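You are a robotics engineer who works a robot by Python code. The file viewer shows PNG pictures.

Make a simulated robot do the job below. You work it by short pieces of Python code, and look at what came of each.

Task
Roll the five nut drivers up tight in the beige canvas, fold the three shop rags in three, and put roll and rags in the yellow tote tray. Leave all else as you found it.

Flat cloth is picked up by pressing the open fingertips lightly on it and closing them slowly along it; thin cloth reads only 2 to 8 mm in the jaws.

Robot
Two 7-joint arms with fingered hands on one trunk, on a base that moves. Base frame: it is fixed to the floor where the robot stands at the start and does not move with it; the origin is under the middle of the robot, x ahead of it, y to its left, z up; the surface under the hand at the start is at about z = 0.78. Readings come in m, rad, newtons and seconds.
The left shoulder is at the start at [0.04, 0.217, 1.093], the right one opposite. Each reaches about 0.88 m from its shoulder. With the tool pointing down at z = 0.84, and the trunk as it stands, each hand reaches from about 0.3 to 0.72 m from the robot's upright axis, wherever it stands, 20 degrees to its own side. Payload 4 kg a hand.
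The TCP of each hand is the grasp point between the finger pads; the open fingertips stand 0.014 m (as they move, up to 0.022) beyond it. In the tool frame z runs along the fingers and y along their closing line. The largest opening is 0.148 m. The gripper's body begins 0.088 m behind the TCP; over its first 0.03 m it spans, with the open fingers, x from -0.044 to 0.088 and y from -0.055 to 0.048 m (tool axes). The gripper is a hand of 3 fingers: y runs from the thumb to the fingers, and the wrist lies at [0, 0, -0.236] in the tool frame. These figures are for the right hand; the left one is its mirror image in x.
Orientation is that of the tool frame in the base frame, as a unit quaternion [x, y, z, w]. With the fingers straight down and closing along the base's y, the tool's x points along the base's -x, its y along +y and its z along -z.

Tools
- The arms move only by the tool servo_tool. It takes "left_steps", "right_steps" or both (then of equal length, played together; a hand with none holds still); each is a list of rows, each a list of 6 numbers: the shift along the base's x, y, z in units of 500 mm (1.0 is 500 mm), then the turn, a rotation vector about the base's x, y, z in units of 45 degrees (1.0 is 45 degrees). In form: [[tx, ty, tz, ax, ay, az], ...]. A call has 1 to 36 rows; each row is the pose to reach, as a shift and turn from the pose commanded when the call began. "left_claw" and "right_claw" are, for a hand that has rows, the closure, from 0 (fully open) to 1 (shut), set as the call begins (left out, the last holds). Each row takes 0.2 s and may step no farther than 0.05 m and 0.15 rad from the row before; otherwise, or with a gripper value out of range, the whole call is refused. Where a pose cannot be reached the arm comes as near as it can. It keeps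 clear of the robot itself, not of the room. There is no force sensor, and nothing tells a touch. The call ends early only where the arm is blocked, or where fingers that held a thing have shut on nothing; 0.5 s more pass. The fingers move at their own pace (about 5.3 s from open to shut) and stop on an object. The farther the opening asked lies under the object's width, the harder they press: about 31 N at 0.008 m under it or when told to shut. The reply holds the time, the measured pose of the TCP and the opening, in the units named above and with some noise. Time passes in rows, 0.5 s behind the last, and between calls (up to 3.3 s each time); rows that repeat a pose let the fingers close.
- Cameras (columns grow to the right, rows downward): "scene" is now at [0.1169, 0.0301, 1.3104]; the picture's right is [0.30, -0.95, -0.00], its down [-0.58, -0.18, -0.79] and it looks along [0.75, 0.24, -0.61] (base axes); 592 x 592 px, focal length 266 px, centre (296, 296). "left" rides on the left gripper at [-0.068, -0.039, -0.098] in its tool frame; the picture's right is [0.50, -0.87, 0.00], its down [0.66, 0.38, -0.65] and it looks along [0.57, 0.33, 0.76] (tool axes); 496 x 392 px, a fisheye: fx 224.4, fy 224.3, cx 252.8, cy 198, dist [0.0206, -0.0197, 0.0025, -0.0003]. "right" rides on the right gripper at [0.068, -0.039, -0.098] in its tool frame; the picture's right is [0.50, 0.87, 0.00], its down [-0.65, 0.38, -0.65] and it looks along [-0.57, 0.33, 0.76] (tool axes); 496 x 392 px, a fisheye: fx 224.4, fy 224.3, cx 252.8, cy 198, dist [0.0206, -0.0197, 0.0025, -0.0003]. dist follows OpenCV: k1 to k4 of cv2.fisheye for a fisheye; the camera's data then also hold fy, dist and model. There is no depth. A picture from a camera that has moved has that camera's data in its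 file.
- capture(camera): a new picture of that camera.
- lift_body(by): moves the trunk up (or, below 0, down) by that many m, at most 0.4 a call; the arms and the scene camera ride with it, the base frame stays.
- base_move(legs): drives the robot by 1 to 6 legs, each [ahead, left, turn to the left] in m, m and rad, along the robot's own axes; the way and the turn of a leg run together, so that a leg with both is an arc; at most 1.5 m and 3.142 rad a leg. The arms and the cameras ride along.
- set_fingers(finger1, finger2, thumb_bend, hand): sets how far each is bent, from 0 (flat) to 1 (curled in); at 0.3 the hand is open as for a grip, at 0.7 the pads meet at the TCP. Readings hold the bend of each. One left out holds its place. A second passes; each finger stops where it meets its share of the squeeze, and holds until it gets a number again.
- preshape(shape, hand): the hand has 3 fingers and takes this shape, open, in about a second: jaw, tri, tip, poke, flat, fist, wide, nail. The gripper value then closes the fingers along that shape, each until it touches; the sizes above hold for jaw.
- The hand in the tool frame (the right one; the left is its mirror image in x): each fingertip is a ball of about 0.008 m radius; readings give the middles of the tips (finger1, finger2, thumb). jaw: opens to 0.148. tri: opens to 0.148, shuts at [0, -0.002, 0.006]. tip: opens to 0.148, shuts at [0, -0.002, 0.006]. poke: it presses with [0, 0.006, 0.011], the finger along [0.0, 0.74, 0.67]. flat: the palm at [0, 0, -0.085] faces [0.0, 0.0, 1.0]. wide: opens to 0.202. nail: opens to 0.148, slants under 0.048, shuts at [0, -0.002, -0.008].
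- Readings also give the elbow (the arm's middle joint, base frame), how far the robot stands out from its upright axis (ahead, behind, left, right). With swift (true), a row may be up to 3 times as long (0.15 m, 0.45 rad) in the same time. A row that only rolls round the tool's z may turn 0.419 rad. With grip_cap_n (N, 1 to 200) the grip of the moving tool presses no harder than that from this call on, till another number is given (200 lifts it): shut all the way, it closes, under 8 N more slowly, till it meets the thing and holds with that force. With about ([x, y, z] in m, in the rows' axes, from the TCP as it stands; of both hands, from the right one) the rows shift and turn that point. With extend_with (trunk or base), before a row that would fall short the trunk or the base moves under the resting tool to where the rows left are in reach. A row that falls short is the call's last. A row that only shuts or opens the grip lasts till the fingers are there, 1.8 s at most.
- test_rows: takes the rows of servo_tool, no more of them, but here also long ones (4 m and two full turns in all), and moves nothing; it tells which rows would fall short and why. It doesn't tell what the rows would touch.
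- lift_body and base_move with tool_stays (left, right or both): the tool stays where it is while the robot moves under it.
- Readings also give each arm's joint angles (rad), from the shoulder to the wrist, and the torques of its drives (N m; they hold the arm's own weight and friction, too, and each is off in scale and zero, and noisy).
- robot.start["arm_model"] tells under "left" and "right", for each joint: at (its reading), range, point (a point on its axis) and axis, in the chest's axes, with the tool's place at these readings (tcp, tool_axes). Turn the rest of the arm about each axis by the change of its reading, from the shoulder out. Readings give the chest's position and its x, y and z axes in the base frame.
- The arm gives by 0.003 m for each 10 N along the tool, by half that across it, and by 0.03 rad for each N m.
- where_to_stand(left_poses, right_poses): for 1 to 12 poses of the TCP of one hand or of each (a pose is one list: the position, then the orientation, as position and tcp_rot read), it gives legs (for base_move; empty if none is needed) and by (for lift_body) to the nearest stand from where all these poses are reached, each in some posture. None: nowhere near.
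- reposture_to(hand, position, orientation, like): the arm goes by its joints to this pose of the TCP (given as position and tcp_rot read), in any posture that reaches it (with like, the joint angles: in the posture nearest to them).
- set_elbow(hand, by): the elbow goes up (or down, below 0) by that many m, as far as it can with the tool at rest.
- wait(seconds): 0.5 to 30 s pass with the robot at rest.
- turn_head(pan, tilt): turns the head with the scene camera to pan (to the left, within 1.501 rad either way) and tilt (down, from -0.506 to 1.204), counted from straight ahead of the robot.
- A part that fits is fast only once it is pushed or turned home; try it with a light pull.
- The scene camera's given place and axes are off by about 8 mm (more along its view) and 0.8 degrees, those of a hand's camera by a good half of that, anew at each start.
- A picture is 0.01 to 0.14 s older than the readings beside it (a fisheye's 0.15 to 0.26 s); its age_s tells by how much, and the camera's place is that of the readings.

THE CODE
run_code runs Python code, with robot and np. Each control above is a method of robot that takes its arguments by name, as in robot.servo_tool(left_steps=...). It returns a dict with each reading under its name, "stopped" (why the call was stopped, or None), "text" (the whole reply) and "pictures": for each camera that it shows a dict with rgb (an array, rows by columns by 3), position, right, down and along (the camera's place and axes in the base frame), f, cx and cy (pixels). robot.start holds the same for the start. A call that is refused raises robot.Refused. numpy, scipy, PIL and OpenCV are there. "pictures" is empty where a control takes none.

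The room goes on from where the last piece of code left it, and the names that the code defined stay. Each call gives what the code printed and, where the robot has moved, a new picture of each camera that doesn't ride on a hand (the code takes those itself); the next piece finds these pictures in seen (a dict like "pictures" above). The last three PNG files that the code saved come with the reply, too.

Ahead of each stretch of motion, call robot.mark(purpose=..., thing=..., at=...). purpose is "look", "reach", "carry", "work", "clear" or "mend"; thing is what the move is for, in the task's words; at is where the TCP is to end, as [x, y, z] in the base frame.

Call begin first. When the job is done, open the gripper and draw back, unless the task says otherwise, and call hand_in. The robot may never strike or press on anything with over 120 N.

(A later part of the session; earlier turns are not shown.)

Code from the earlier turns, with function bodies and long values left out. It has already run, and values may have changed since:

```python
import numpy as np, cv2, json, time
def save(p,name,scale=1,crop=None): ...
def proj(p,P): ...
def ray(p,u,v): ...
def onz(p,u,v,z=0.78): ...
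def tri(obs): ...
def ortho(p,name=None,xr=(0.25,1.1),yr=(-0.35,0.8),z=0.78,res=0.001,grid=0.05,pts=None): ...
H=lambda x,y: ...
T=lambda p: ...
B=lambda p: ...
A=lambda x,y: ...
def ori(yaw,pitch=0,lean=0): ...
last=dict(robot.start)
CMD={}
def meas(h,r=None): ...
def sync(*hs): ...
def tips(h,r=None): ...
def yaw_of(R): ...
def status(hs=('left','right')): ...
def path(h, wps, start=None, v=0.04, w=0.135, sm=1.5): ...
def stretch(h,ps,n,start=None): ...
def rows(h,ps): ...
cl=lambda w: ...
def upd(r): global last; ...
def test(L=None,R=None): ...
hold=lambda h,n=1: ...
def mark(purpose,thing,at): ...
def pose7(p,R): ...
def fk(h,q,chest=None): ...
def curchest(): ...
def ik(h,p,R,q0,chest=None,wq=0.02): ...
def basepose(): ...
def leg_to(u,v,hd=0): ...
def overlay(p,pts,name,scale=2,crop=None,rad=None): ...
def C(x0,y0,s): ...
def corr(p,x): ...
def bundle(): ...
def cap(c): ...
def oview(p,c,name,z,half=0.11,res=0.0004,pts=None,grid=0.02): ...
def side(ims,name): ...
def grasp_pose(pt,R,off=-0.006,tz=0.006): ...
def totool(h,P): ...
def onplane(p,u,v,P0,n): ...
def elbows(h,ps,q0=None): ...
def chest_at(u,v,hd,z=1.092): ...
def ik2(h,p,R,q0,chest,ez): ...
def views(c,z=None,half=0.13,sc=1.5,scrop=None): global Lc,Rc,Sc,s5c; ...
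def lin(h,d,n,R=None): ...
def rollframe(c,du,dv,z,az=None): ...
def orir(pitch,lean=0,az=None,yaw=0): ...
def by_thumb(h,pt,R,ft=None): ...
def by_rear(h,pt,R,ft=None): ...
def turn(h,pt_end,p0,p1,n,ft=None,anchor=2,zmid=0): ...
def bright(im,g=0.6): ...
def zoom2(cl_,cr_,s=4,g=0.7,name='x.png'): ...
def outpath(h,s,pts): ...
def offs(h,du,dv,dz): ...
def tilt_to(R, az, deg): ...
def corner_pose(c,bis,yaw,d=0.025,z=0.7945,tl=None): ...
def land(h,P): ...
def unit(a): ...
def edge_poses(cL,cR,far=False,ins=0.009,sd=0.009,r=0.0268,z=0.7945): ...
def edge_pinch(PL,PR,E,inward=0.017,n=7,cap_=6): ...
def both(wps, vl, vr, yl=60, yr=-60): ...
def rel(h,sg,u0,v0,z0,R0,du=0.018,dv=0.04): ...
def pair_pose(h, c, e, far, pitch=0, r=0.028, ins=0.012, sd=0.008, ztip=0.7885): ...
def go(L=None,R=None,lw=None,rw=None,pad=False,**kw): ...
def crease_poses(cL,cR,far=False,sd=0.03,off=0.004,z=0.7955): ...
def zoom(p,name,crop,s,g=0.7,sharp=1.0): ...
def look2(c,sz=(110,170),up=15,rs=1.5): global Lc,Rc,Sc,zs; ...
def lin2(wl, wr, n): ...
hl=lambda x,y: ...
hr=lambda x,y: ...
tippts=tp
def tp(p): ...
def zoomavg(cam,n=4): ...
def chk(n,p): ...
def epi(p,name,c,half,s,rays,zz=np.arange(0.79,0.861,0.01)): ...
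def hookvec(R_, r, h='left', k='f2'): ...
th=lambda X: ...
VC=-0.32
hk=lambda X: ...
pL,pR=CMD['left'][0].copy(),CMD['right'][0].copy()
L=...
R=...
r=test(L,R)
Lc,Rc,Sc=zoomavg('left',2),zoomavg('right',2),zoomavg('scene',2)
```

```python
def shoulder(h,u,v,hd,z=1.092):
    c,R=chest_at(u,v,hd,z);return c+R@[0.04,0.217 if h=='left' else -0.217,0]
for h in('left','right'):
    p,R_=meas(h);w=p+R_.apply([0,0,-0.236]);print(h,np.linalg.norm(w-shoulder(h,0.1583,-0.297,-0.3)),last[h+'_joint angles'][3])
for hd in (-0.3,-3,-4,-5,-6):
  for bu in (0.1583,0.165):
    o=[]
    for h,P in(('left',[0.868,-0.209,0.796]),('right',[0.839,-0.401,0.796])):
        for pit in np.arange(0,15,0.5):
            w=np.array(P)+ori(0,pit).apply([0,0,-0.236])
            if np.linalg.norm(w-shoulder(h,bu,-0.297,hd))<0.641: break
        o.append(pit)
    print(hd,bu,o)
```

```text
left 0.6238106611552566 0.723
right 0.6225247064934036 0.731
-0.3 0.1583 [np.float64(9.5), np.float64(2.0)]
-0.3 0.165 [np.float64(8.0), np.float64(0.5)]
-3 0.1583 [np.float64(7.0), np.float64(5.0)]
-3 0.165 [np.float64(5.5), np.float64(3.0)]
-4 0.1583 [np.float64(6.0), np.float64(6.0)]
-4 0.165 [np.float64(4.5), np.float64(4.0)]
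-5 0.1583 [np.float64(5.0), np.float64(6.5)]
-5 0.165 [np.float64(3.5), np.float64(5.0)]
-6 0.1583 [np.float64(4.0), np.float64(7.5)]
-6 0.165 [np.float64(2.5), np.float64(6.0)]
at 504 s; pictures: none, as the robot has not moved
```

```python
mark('reach','white rag, first crease',[0.868,-0.209,0.797])
leg=leg_to(0.1625,-0.297,np.radians(-4.2));print(leg)
r=upd(robot.base_move(legs=[leg],tool_stays='both'));print(r['stopped']);sync();print(basepose(),np.degrees(basepose()[1]));status(['left','right'])
for pit in (3,4,5,6):
    PL=(np.array([0.868,-0.209,0.7968]),ori(58,pit));PR=(np.array([0.839,-0.401,0.7968]),ori(-65,pit))
    L=path('left',[(PL[0]+[-0.002,0,0.025],PL[1],0.02),(PL[0],PL[1],0.012)]);R=path('right',[(PR[0]+[-0.002,0,0.025],PR[1],0.02),(PR[0],PR[1],0.012)])
    print(pit);r=test(L,R)
```

```text
[0.004247453591221427, 0.00014543570154592432, -0.06817013735711708]
None
(array([ 0.1623, -0.2981]), np.float64(-0.07313369122664476)) -4.190251847499681
left p [ 0.8352 -0.2039  0.8553] err [0. 0. 0.] rerr [0. 0. 0.] yaw 54 z [ 0.09  0.   -1.  ] w 0.041 elb [ 0.581 -0.044  1.113]
    q [1.639, 0.269, -1.738, 0.927, -2.012, 1.71, 1.147] tq [18.84, 0.35, 5.74, -2.24, -0.39, 0.0, -0.1] bend [0.59, 0.59, 0.59]
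    tips [[0.8082, -0.201, 0.848], [0.8471, -0.2289, 0.8504], [0.8523, -0.1811, 0.8511]]
right p [ 0.8265 -0.3986  0.8558] err [0. 0. 0.] rerr [0. 0. 0.] yaw -65 z [ 0.05 -0.   -1.  ] w 0.0411 elb [ 0.551 -0.506  1.105]
    q [1.62, -0.026, -1.754, 0.557, -1.965, 1.773, 1.086] tq [20.89, -0.29, 3.46, -1.29, -0.04, -0.12, -0.14] bend [0.6, 0.59, 0.59]
    tips [[0.7987, -0.3962, 0.849], [0.8436, -0.3752, 0.8498], [0.8386, -0.4239, 0.8507]]
t 505.4 stopped None chest [ 0.168 -0.298  1.092]
3
left hand would fall short: row 4, 5, 6 (row 4: the arm is stretched; short by 0.005 m and 0.0 rad; no clear posture reaches the last pose from here; it does with the base 0.1 m ahead and 0.0 to the left; it does with the tool turned by [0.157, -0.209, 0.0] rad about the base axes; with extend_with the robot looks for a place from which the rows are in reach)
right hand would fall short: row 4, 5, 6 (row 4: the arm is stretched; short by 0.008 m and 0.0 rad; no clear posture reaches the last pose from here; it does with the base 0.1 m ahead and 0.0 to the left; it does with the tool turned by [0.192, -0.175, 0.0] rad about the base axes; with extend_with the robot looks for a place from which the rows are in reach)
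left fingertips at the last pose, as now bent (base frame): [[0.853, 0.15, 0.791], [0.901, 0.143, 0.792], [0.883, 0.188, 0.792]]
right fingertips at the last pose, as now bent (base frame): [[0.903, -0.036, 0.789], [0.935, 0.001, 0.792], [0.95, -0.046, 0.791]]
4
every row is in reach
left fingertips at the last pose, as now bent (base frame): [[0.853, 0.15, 0.79], [0.901, 0.143, 0.792], [0.883, 0.188, 0.792]]
right fingertips at the last pose, as now bent (base frame): [[0.903, -0.036, 0.789], [0.935, 0.001, 0.792], [0.95, -0.046, 0.791]]
5
every row is in reach
left fingertips at the last pose, as now bent (base frame): [[0.853, 0.15, 0.79], [0.901, 0.143, 0.792], [0.883, 0.188, 0.792]]
right fingertips at the last pose, as now bent (base frame): [[0.903, -0.036, 0.788], [0.935, 0.001, 0.792], [0.95, -0.046, 0.792]]
6
every row is in reach
left fingertips at the last pose, as now bent (base frame): [[0.854, 0.15, 0.789], [0.901, 0.143, 0.792], [0.883, 0.188, 0.793]]
right fingertips at the last pose, as now bent (base frame): [[0.903, -0.036, 0.788], [0.935, 0.001, 0.792], [0.95, -0.046, 0.792]]
at 505 s; pictures: scene
```

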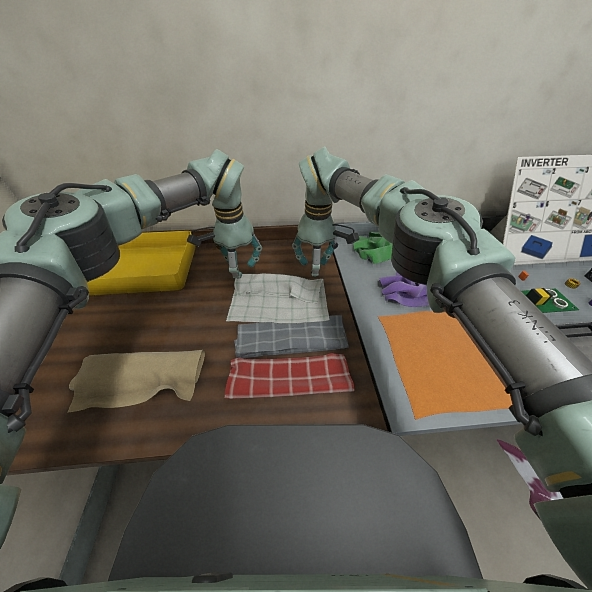

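```python
PL=(np.array([0.868,-0.209,0.7964]),ori(58,5));PR=(np.array([0.839,-0.401,0.7964]),ori(-65,5.2))
L=path('left',[(PL[0]+[-0.002,0,0.028],PL[1],0.02)]);R=path('right',[(PR[0]+[-0.002,0,0.028],PR[1],0.02)])
go(L,R,lw=0.044,rw=0.044);status(['left','right'])
Lc,Rc=cap('left'),cap('right')
oview(Lc,[0.85,-0.21],'l.png',0.787,0.06,0.0002,pts=tippts(PL));oview(Rc,[0.82,-0.40],'r.png',0.787,0.06,0.0002,pts=tippts(PR))
```

```text
left p [ 0.866  -0.2096  0.8246] err [ 0.  -0.6  0.2] rerr [-0.1 -0.1 -0.1] yaw 58 z [ 0.09 -0.   -1.  ] w 0.0443 elb [ 0.584 -0.097  1.086]
    q [1.566, 0.126, -1.733, 0.579, -1.988, 1.669, 1.035] tq [20.78, 1.26, 4.34, -1.62, -0.54, -0.11, 0.03] bend [0.58, 0.58, 0.58]
    tips [[0.8367, -0.2085, 0.8159], [0.8806, -0.2363, 0.8201], [0.8828, -0.184, 0.8202]]
right p [ 0.8356 -0.4012  0.8245] err [-1.4 -0.2  0.1] rerr [0.2 0.  0.1] yaw -65 z [ 0.09  0.   -1.  ] w 0.045 elb [ 0.552 -0.51   1.086]
    q [1.566, -0.012, -1.738, 0.574, -1.979, 1.665, 1.143] tq [22.21, 0.93, 3.43, -1.06, -0.12, -0.27, -0.04] bend [0.58, 0.58, 0.58]
    tips [[0.8065, -0.3988, 0.8161], [0.8538, -0.3765, 0.8196], [0.8478, -0.4282, 0.82]]
t 507.6 stopped None chest [ 0.168 -0.299  1.092]
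at 508 s; pictures: scene, l.png, r.png
```

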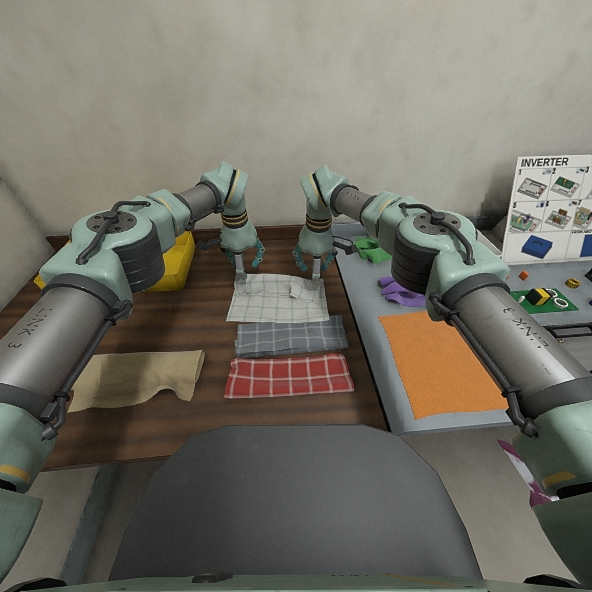

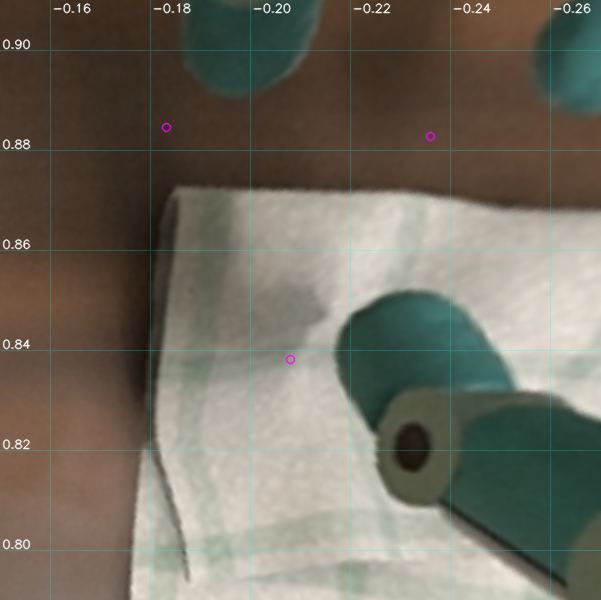

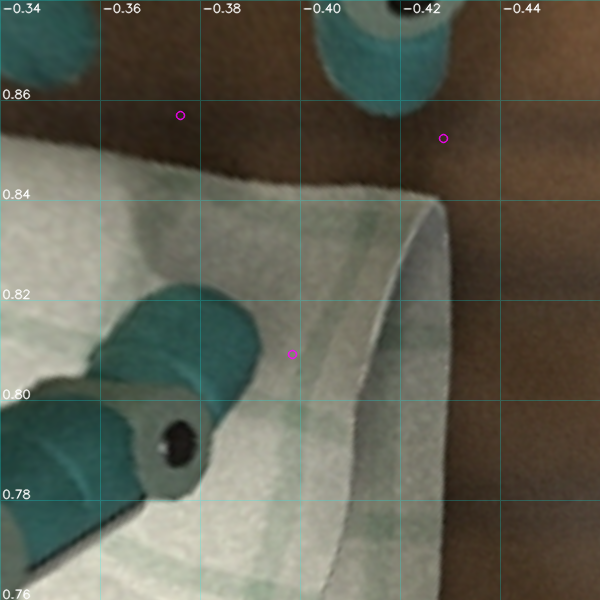

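```python
PL=(np.array([0.868,-0.2105,0.7962]),ori(58,5));PR=(np.array([0.839,-0.399,0.7962]),ori(-65,5.2))
go(path('left',[(PL[0],PL[1],0.012)]),path('right',[(PR[0],PR[1],0.012)]))
go(hold('left',1),hold('right',1),lw=0,rw=0,grip_cap_n=8)
status(['left','right'])
mark('work','white rag, fold the second third',[0.865,-0.21,0.83])
L=path('left',[((0.866,-0.2105,0.812),ori(58,8),0.007),((0.866,-0.211,0.826),ori(59,15),0.008)])
R=path('right',[((0.838,-0.399,0.812),ori(-65,8),0.007),((0.842,-0.400,0.826),ori(-64,15),0.008)])
go(L,R);status(['left','right']);views([0.78,VC+0.02],0.80)
```

```text
left p [ 0.8682 -0.2117  0.7982] err [ 0.2 -1.2  2. ] rerr [-0.2 -0.2 -0.2] yaw 58 z [ 0.09 -0.   -1.  ] w 0.0 elb [ 0.582 -0.113  1.068]
    q [1.515, 0.08, -1.728, 0.478, -1.981, 1.627, 0.998] tq [18.27, 1.3, 2.88, -2.01, -0.6, -0.11, 0.01] bend [0.67, 0.68, 0.7]
    tips [[0.8567, -0.2122, 0.79], [0.8721, -0.2212, 0.7906], [0.872, -0.2055, 0.7913]]
right p [ 0.8379 -0.3989  0.798 ] err [-1.1  0.1  1.8] rerr [0.2 0.  0.1] yaw -65 z [ 0.09  0.   -1.  ] w 0.0 elb [ 0.55  -0.494  1.068]
    q [1.515, -0.058, -1.737, 0.471, -1.976, 1.625, 1.108] tq [19.53, 1.03, 2.5, -1.07, -0.11, -0.14, -0.02] bend [0.67, 0.71, 0.7]
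    tips [[0.8255, -0.3966, 0.7909], [0.8407, -0.3938, 0.7924], [0.8416, -0.4041, 0.7919]]
t 511.5 stopped None chest [ 0.167 -0.299  1.092]
left p [ 0.8659 -0.2116  0.8259] err [-0.1 -0.6 -0.1] rerr [-0.   0.3  0. ] yaw 60 z [ 0.25 -0.   -0.97] w 0.0 elb [ 0.581 -0.04   1.09 ]
    q [1.574, 0.279, -1.721, 0.983, -2.112, 1.499, 1.407] tq [19.0, 1.13, 6.7, -1.77, -0.54, -0.26, -0.06] bend [0.67, 0.68, 0.7]
    tips [[0.8559, -0.2123, 0.8159], [0.8722, -0.2189, 0.8187], [0.8704, -0.2056, 0.8198]]
right p [ 0.8408 -0.4007  0.8256] err [-1.2 -0.7 -0.4] rerr [0.3 0.2 0. ] yaw -65 z [ 0.26  0.   -0.97] w 0.0 elb [ 0.549 -0.564  1.089]
    q [1.573, 0.134, -1.723, 0.944, -2.089, 1.485, 1.457] tq [21.01, -0.47, 5.47, -1.15, -0.1, -0.33, -0.16] bend [0.67, 0.71, 0.7]
    tips [[0.8309, -0.3985, 0.8158], [0.8447, -0.3967, 0.8192], [0.8455, -0.4059, 0.8202]]
t 514.0 stopped None chest [ 0.168 -0.299  1.092]
at 514 s; pictures: scene, h.png, s.png
```

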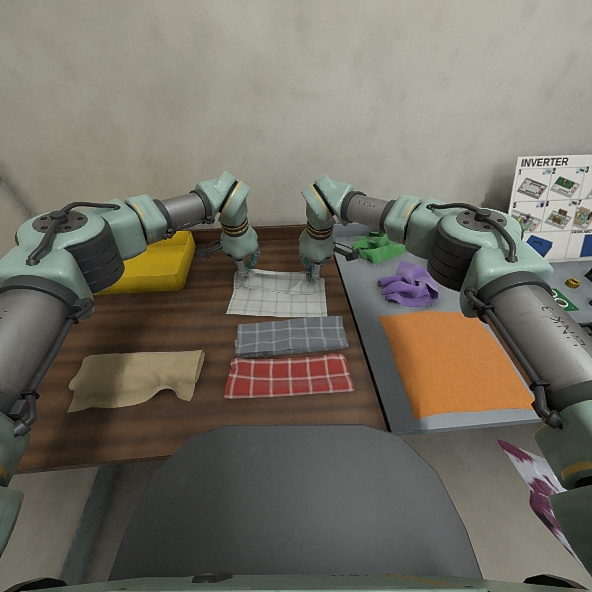

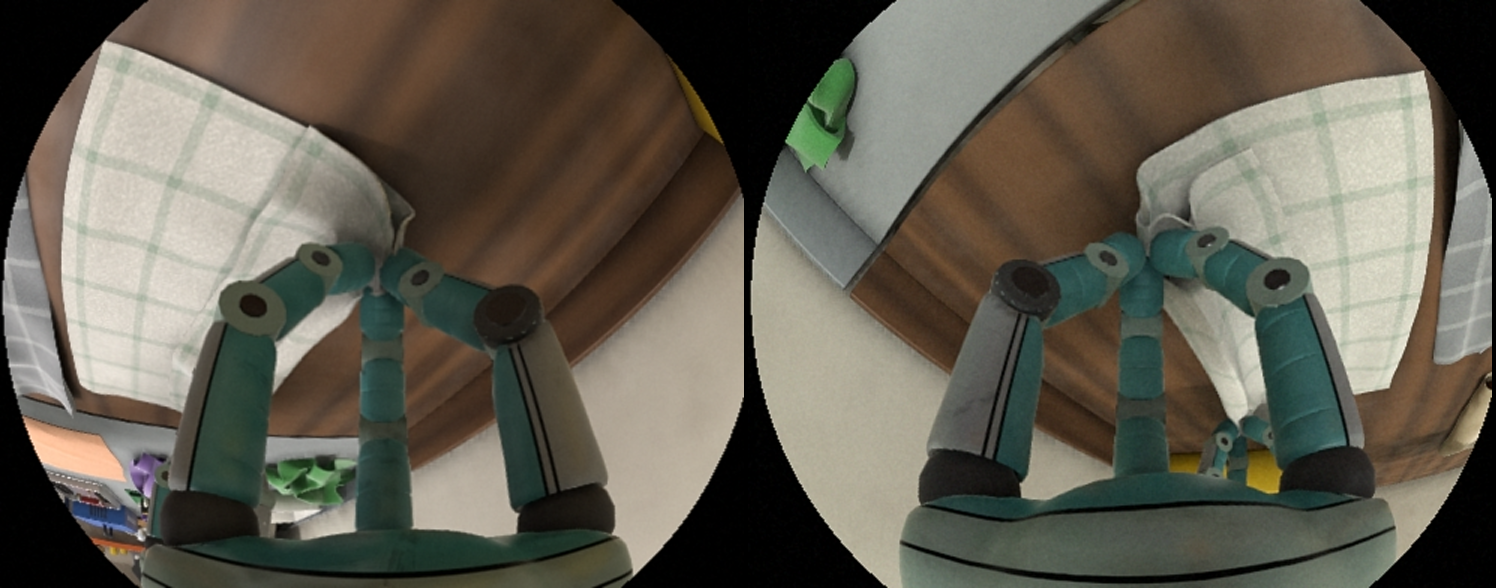

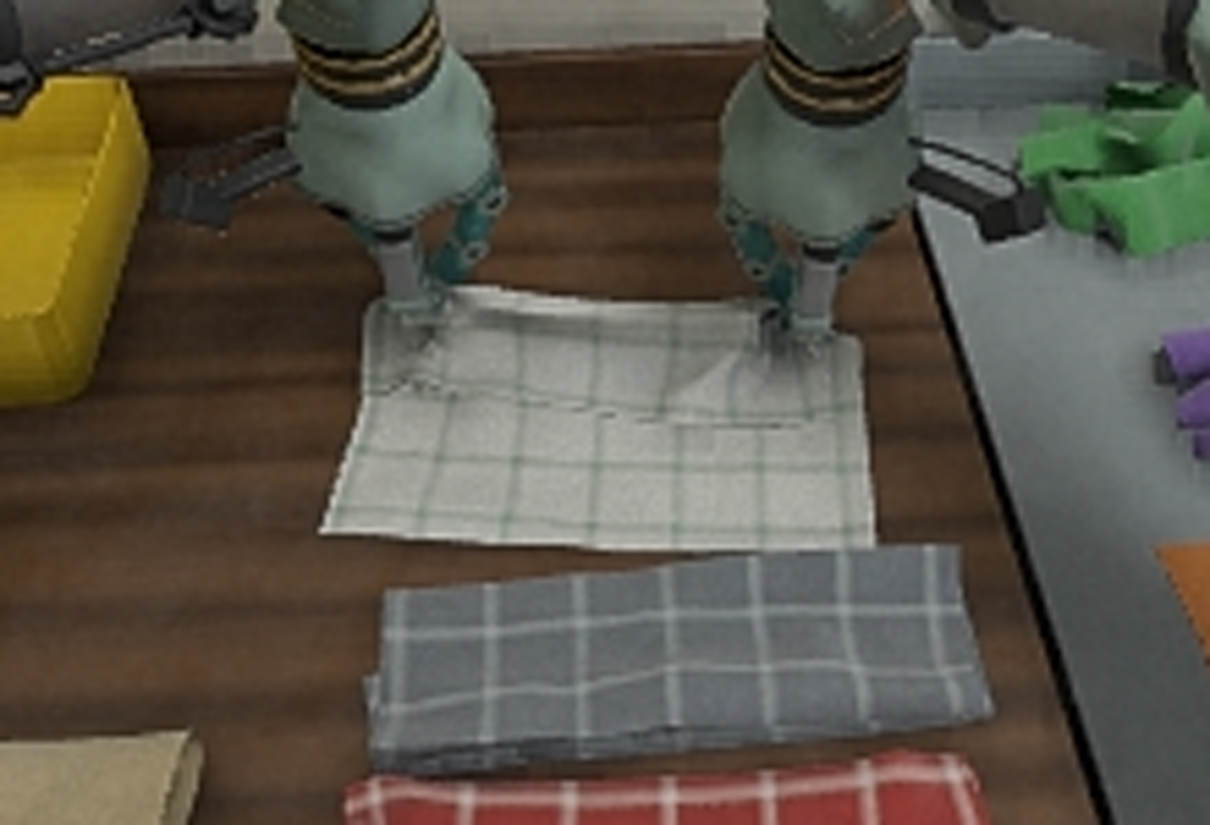

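```python
status()
Sc=zoomavg('scene',3)
ortho(Sc,'o1.png',(0.45,1.05),(-0.55,0.0),0.785,0.0008,0.05)
```

```text
left p [ 0.8659 -0.2116  0.8259] err [-0.1 -0.6 -0.1] rerr [-0.   0.3  0. ] yaw 60 z [ 0.25 -0.   -0.97] w 0.0 elb [ 0.581 -0.04   1.09 ]
    q [1.574, 0.279, -1.721, 0.983, -2.112, 1.499, 1.407] tq [19.0, 1.13, 6.7, -1.77, -0.54, -0.26, -0.06] bend [0.67, 0.68, 0.7]
    tips [[0.8559, -0.2123, 0.8159], [0.8722, -0.2189, 0.8187], [0.8704, -0.2056, 0.8198]]
right p [ 0.8408 -0.4007  0.8256] err [-1.2 -0.7 -0.4] rerr [0.3 0.2 0. ] yaw -65 z [ 0.26  0.   -0.97] w 0.0 elb [ 0.549 -0.564  1.089]
    q [1.573, 0.134, -1.723, 0.944, -2.089, 1.485, 1.457] tq [21.01, -0.47, 5.47, -1.15, -0.1, -0.33, -0.16] bend [0.67, 0.71, 0.7]
    tips [[0.8309, -0.3985, 0.8158], [0.8447, -0.3967, 0.8192], [0.8455, -0.4059, 0.8202]]
t 514.0 stopped None chest [ 0.168 -0.299  1.092]
at 514 s; pictures: o1.png
```

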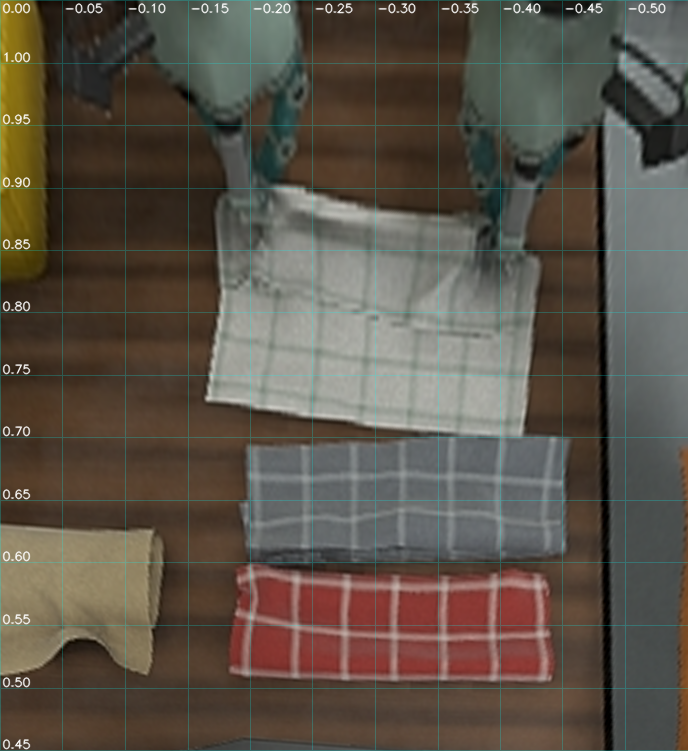

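```python
nn=np.array([0.9935,-0.114,0])
pl=np.array([0.866,-0.211,0]);pr=np.array([0.842,-0.400,0])
prof=[(0.023,0.848,20),(0.058,0.857,25),(0.098,0.845,25),(0.134,0.815,20)]
wl=[(pl-nn*d+[0,0,z],ori(59,p)) for d,z,p in prof]; wr=[(pr-nn*d+[0,0,z],ori(-64,p)) for d,z,p in prof]
L,R=lin2(wl,wr,[2,2,2,3])
r=test(L,R)
if 'every row' in r['text']:
    mark('work','white shop rag',wl[-1][0])
    go(L,R)
    status()
    views([0.76,-0.3],0.8)
    ortho(Sc,'o1.png',(0.45,1.05),(-0.55,0.0),0.785,0.0008,0.05)
```

```text
every row is in reach
left fingertips at the last pose, as now bent (base frame): [[0.742, 0.113, 0.804], [0.759, 0.112, 0.809], [0.753, 0.124, 0.81]]
right fingertips at the last pose, as now bent (base frame): [[0.793, -0.066, 0.804], [0.805, -0.059, 0.809], [0.81, -0.068, 0.809]]
left p [ 0.733  -0.1965  0.8155] err [ 0.2 -0.8  0.5] rerr [ 0.3  0.  -0.1] yaw 60 z [ 0.34  0.   -0.94] w 0.0 elb [0.554 0.06  1.094]
    q [1.592, 0.564, -1.775, 1.82, -2.419, 1.564, 1.977] tq [15.7, 1.22, 7.66, -1.16, -0.72, 0.02, -0.09] bend [0.67, 0.68, 0.7]
    tips [[0.724, -0.1972, 0.8047], [0.7399, -0.2038, 0.8088], [0.738, -0.1906, 0.8099]]
right p [ 0.7079 -0.3852  0.815 ] err [-0.9 -0.5  0. ] rerr [0.  0.1 0.1] yaw -65 z [ 0.34  0.   -0.94] w 0.0 elb [ 0.53  -0.643  1.095]
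    q [1.593, 0.356, -1.777, 1.765, -2.4, 1.552, 2.077] tq [18.48, 0.07, 6.61, -0.78, -0.03, -0.19, -0.07] bend [0.67, 0.71, 0.7]
    tips [[0.699, -0.3831, 0.8043], [0.7124, -0.3813, 0.809], [0.7131, -0.3905, 0.8101]]
t 517.4 stopped None chest [ 0.167 -0.299  1.092]
at 517 s; pictures: scene, h.png, s.png, o1.png
```

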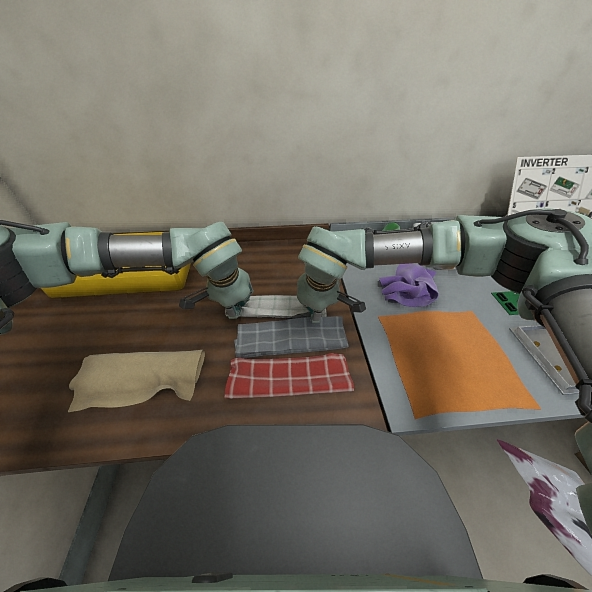

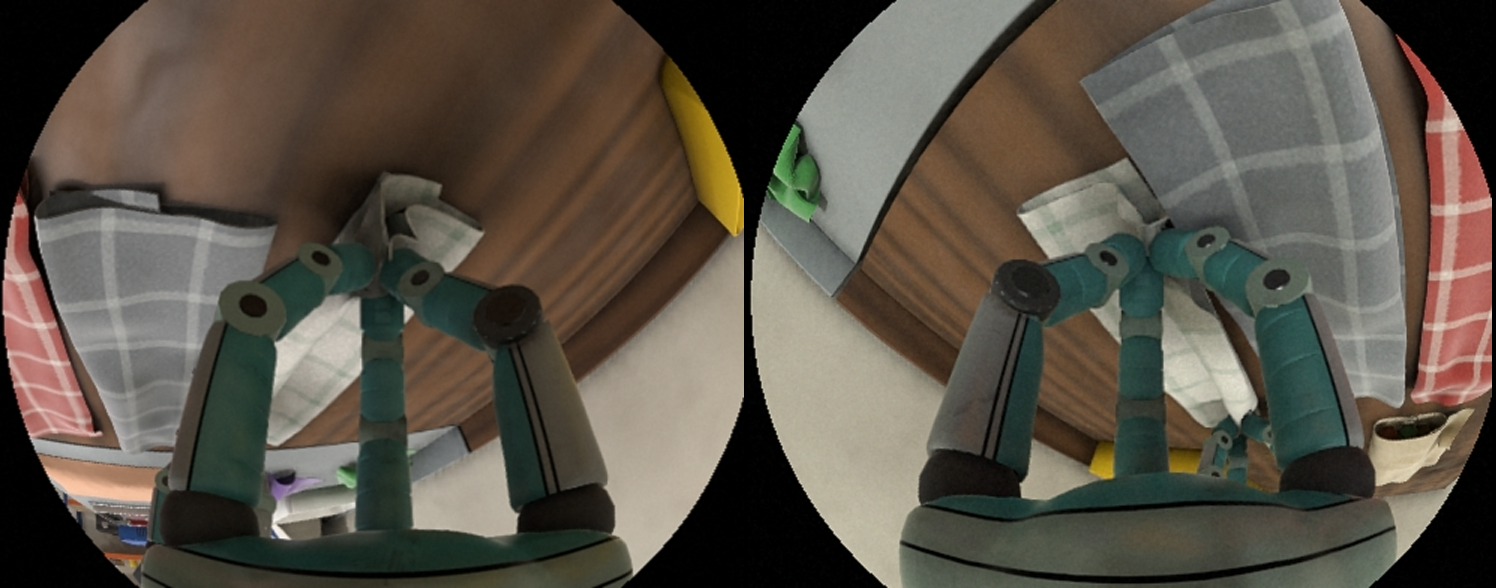

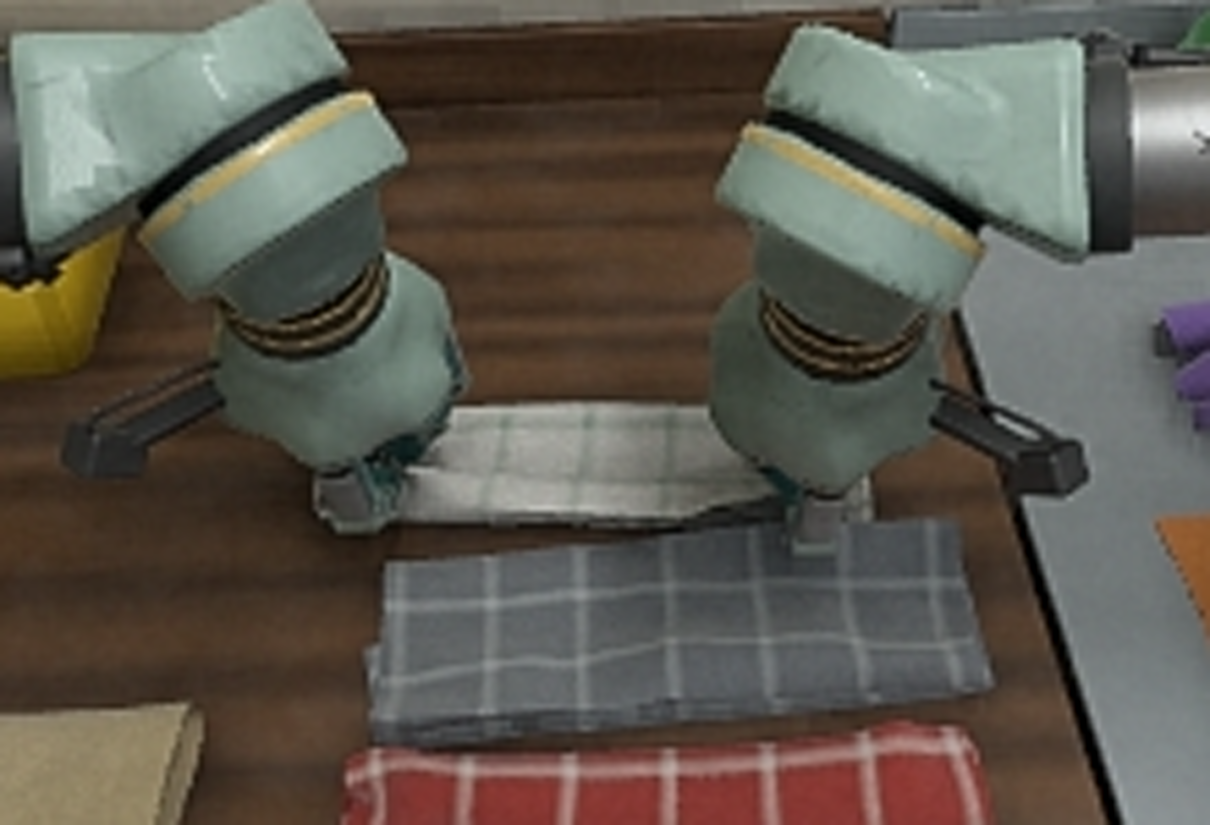

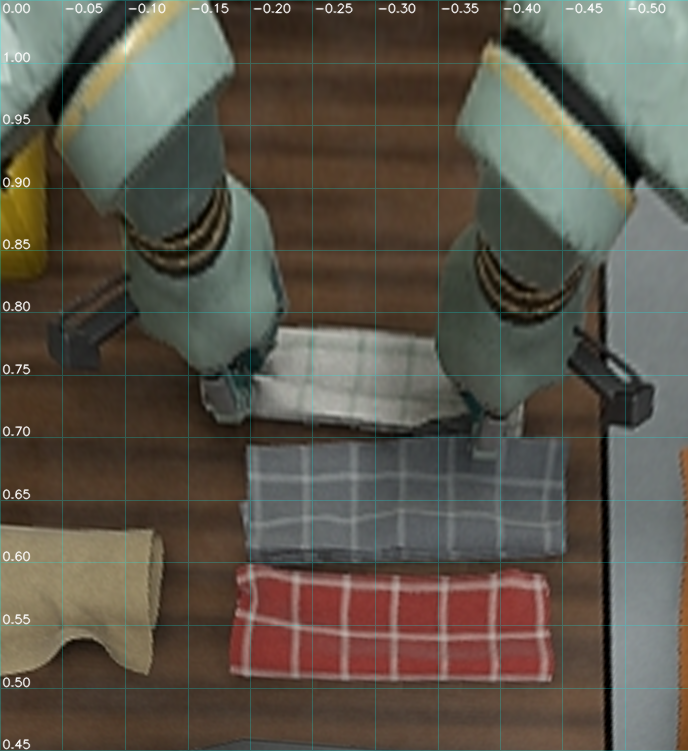

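```python
Lc,Rc=zoomavg('left',3),zoomavg('right',3)
zoom(Lc,'a.png',(170,90,360,310),5)
zoom(Rc,'b.png',(160,80,370,300),5)
a=ortho(Lc,None,(0.62,0.86),(-0.45,-0.1),0.785,0.0005,0.02);b=ortho(Rc,None,(0.62,0.86),(-0.5,-0.15),0.785,0.0005,0.02)
side([a,b],'c.png')
```

```text
at 517 s; pictures: a.png, b.png, c.png
```

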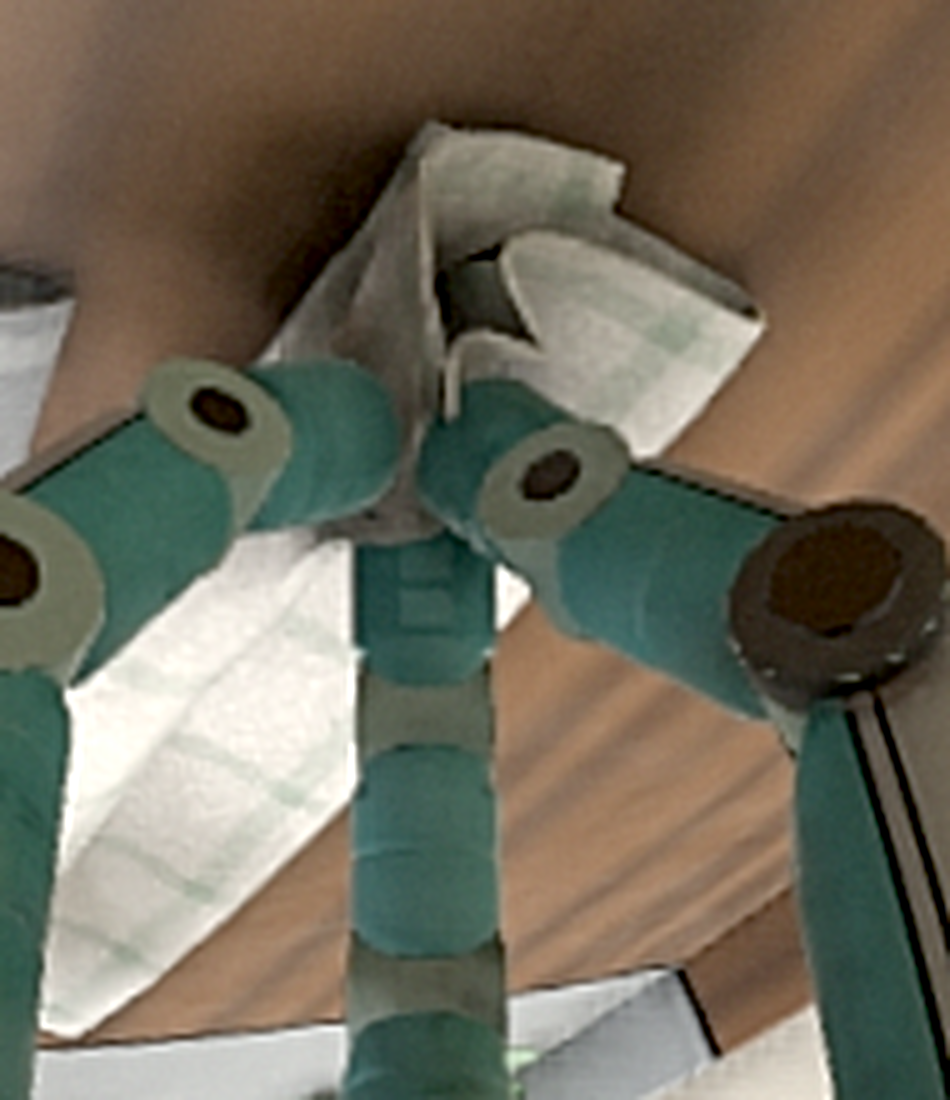

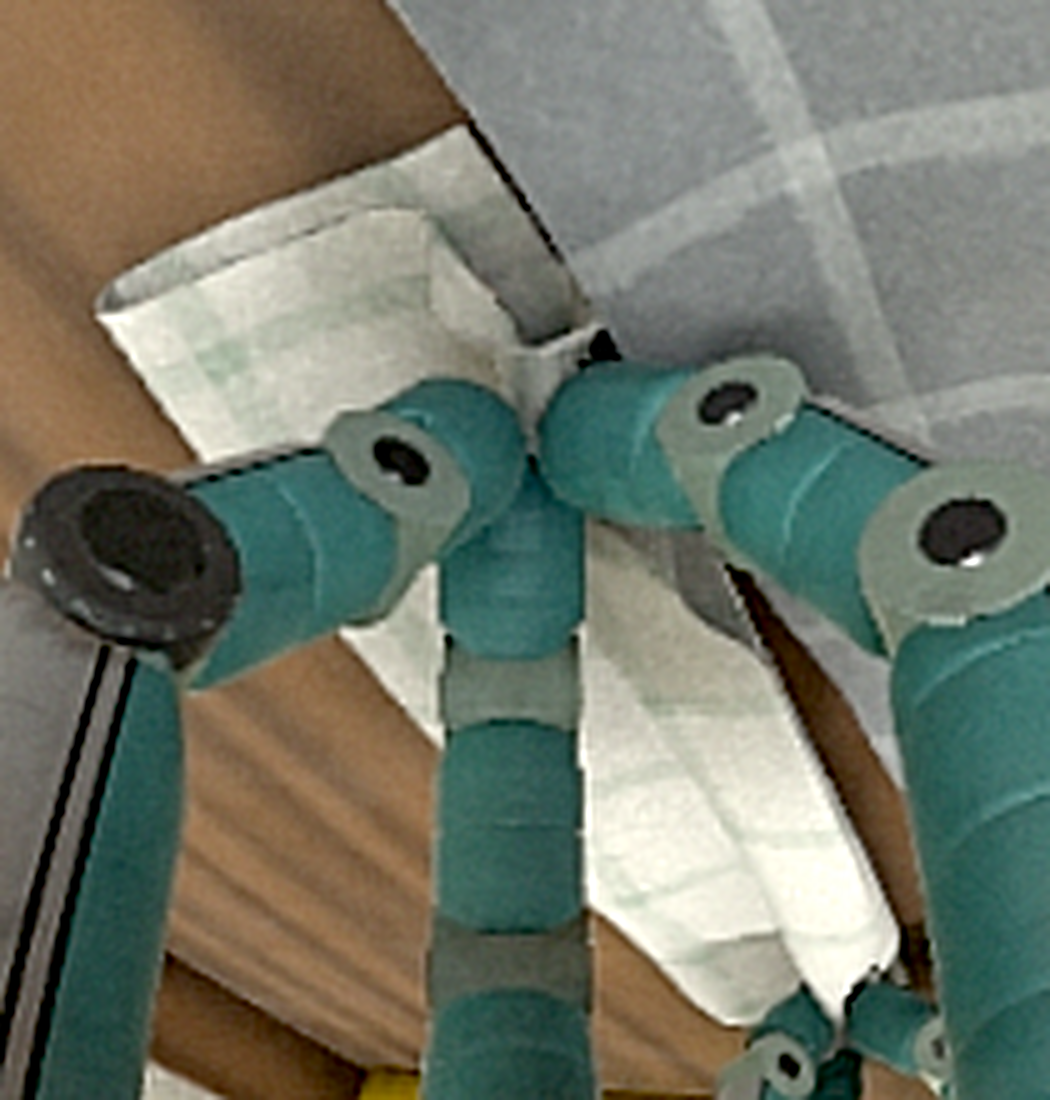

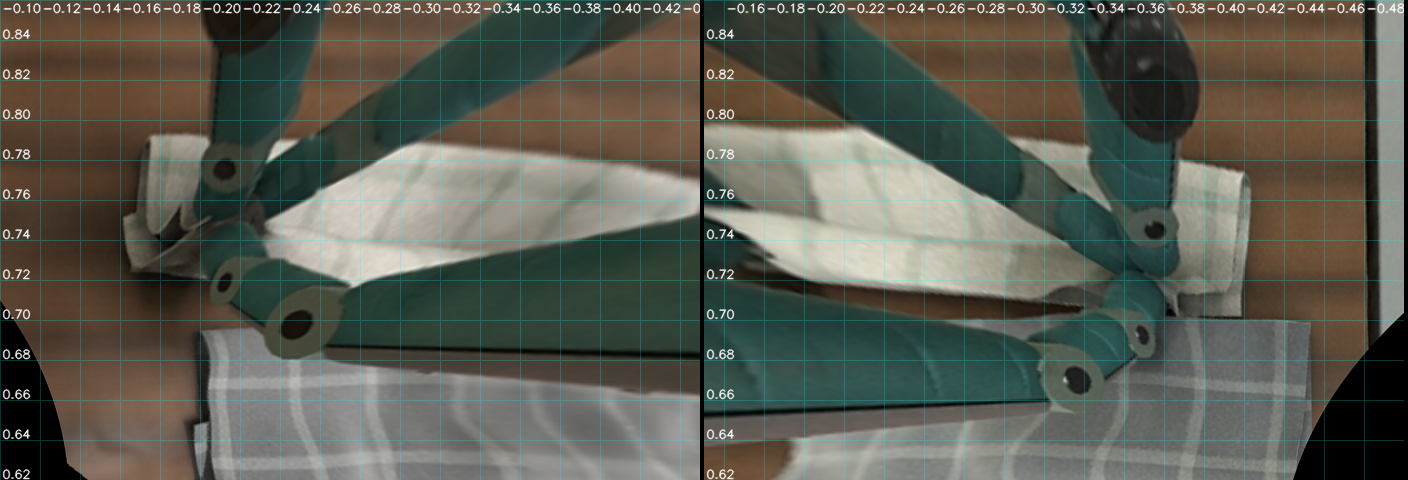

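```python
mark('clear','white shop rag',(0.735,-0.19,0.875))
pL,RL=CMD['left'];pR,RR=CMD['right']
L=[(pL+np.array([-0.0004,0.0012,0.002])*i,RL) for i in range(1,6)]
R=[(pR+np.array([0,-0.0012,0.002])*i,RR) for i in range(1,6)]
L+=path('left',[((0.735,-0.175,0.875),RL)],start=L[-1],v=0.025);R+=path('right',[((0.712,-0.41,0.875),RR)],start=R[-1],v=0.025)
go(L,R,lw=0.036,rw=0.036)
status()
views([0.76,-0.3],0.8)
a=ortho(Lc,None,(0.62,0.86),(-0.45,-0.1),0.79,0.0005,0.02);b=ortho(Rc,None,(0.62,0.86),(-0.5,-0.15),0.79,0.0005,0.02)
side([a,b],'c.png')
```

```text
left p [ 0.7356 -0.1755  0.8755] err [ 0.6 -0.5  0.5] rerr [ 0.3  0.  -0.1] yaw 60 z [ 0.34  0.   -0.94] w 0.0371 elb [0.542 0.08  1.13 ]
    q [1.705, 0.623, -1.74, 1.847, -2.328, 1.634, 1.876] tq [15.88, -0.34, 7.68, -0.9, -0.76, -0.03, 0.02] bend [0.6, 0.61, 0.6]
    tips [[0.7123, -0.1744, 0.8609], [0.7487, -0.1976, 0.8745], [0.7508, -0.1527, 0.8745]]
right p [ 0.7113 -0.4104  0.8747] err [-0.7 -0.4 -0.3] rerr [0.  0.1 0.1] yaw -65 z [ 0.34  0.   -0.94] w 0.037 elb [ 0.518 -0.666  1.133]
    q [1.702, 0.426, -1.733, 1.796, -2.302, 1.609, 1.979] tq [19.07, 0.25, 6.72, -0.11, -0.22, -0.32, -0.01] bend [0.6, 0.6, 0.6]
    tips [[0.6895, -0.4089, 0.86], [0.7273, -0.3885, 0.8738], [0.7241, -0.4336, 0.8728]]
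t 519.8 stopped None chest [ 0.167 -0.299  1.092]
at 520 s; pictures: scene, h.png, s.png, c.png
```

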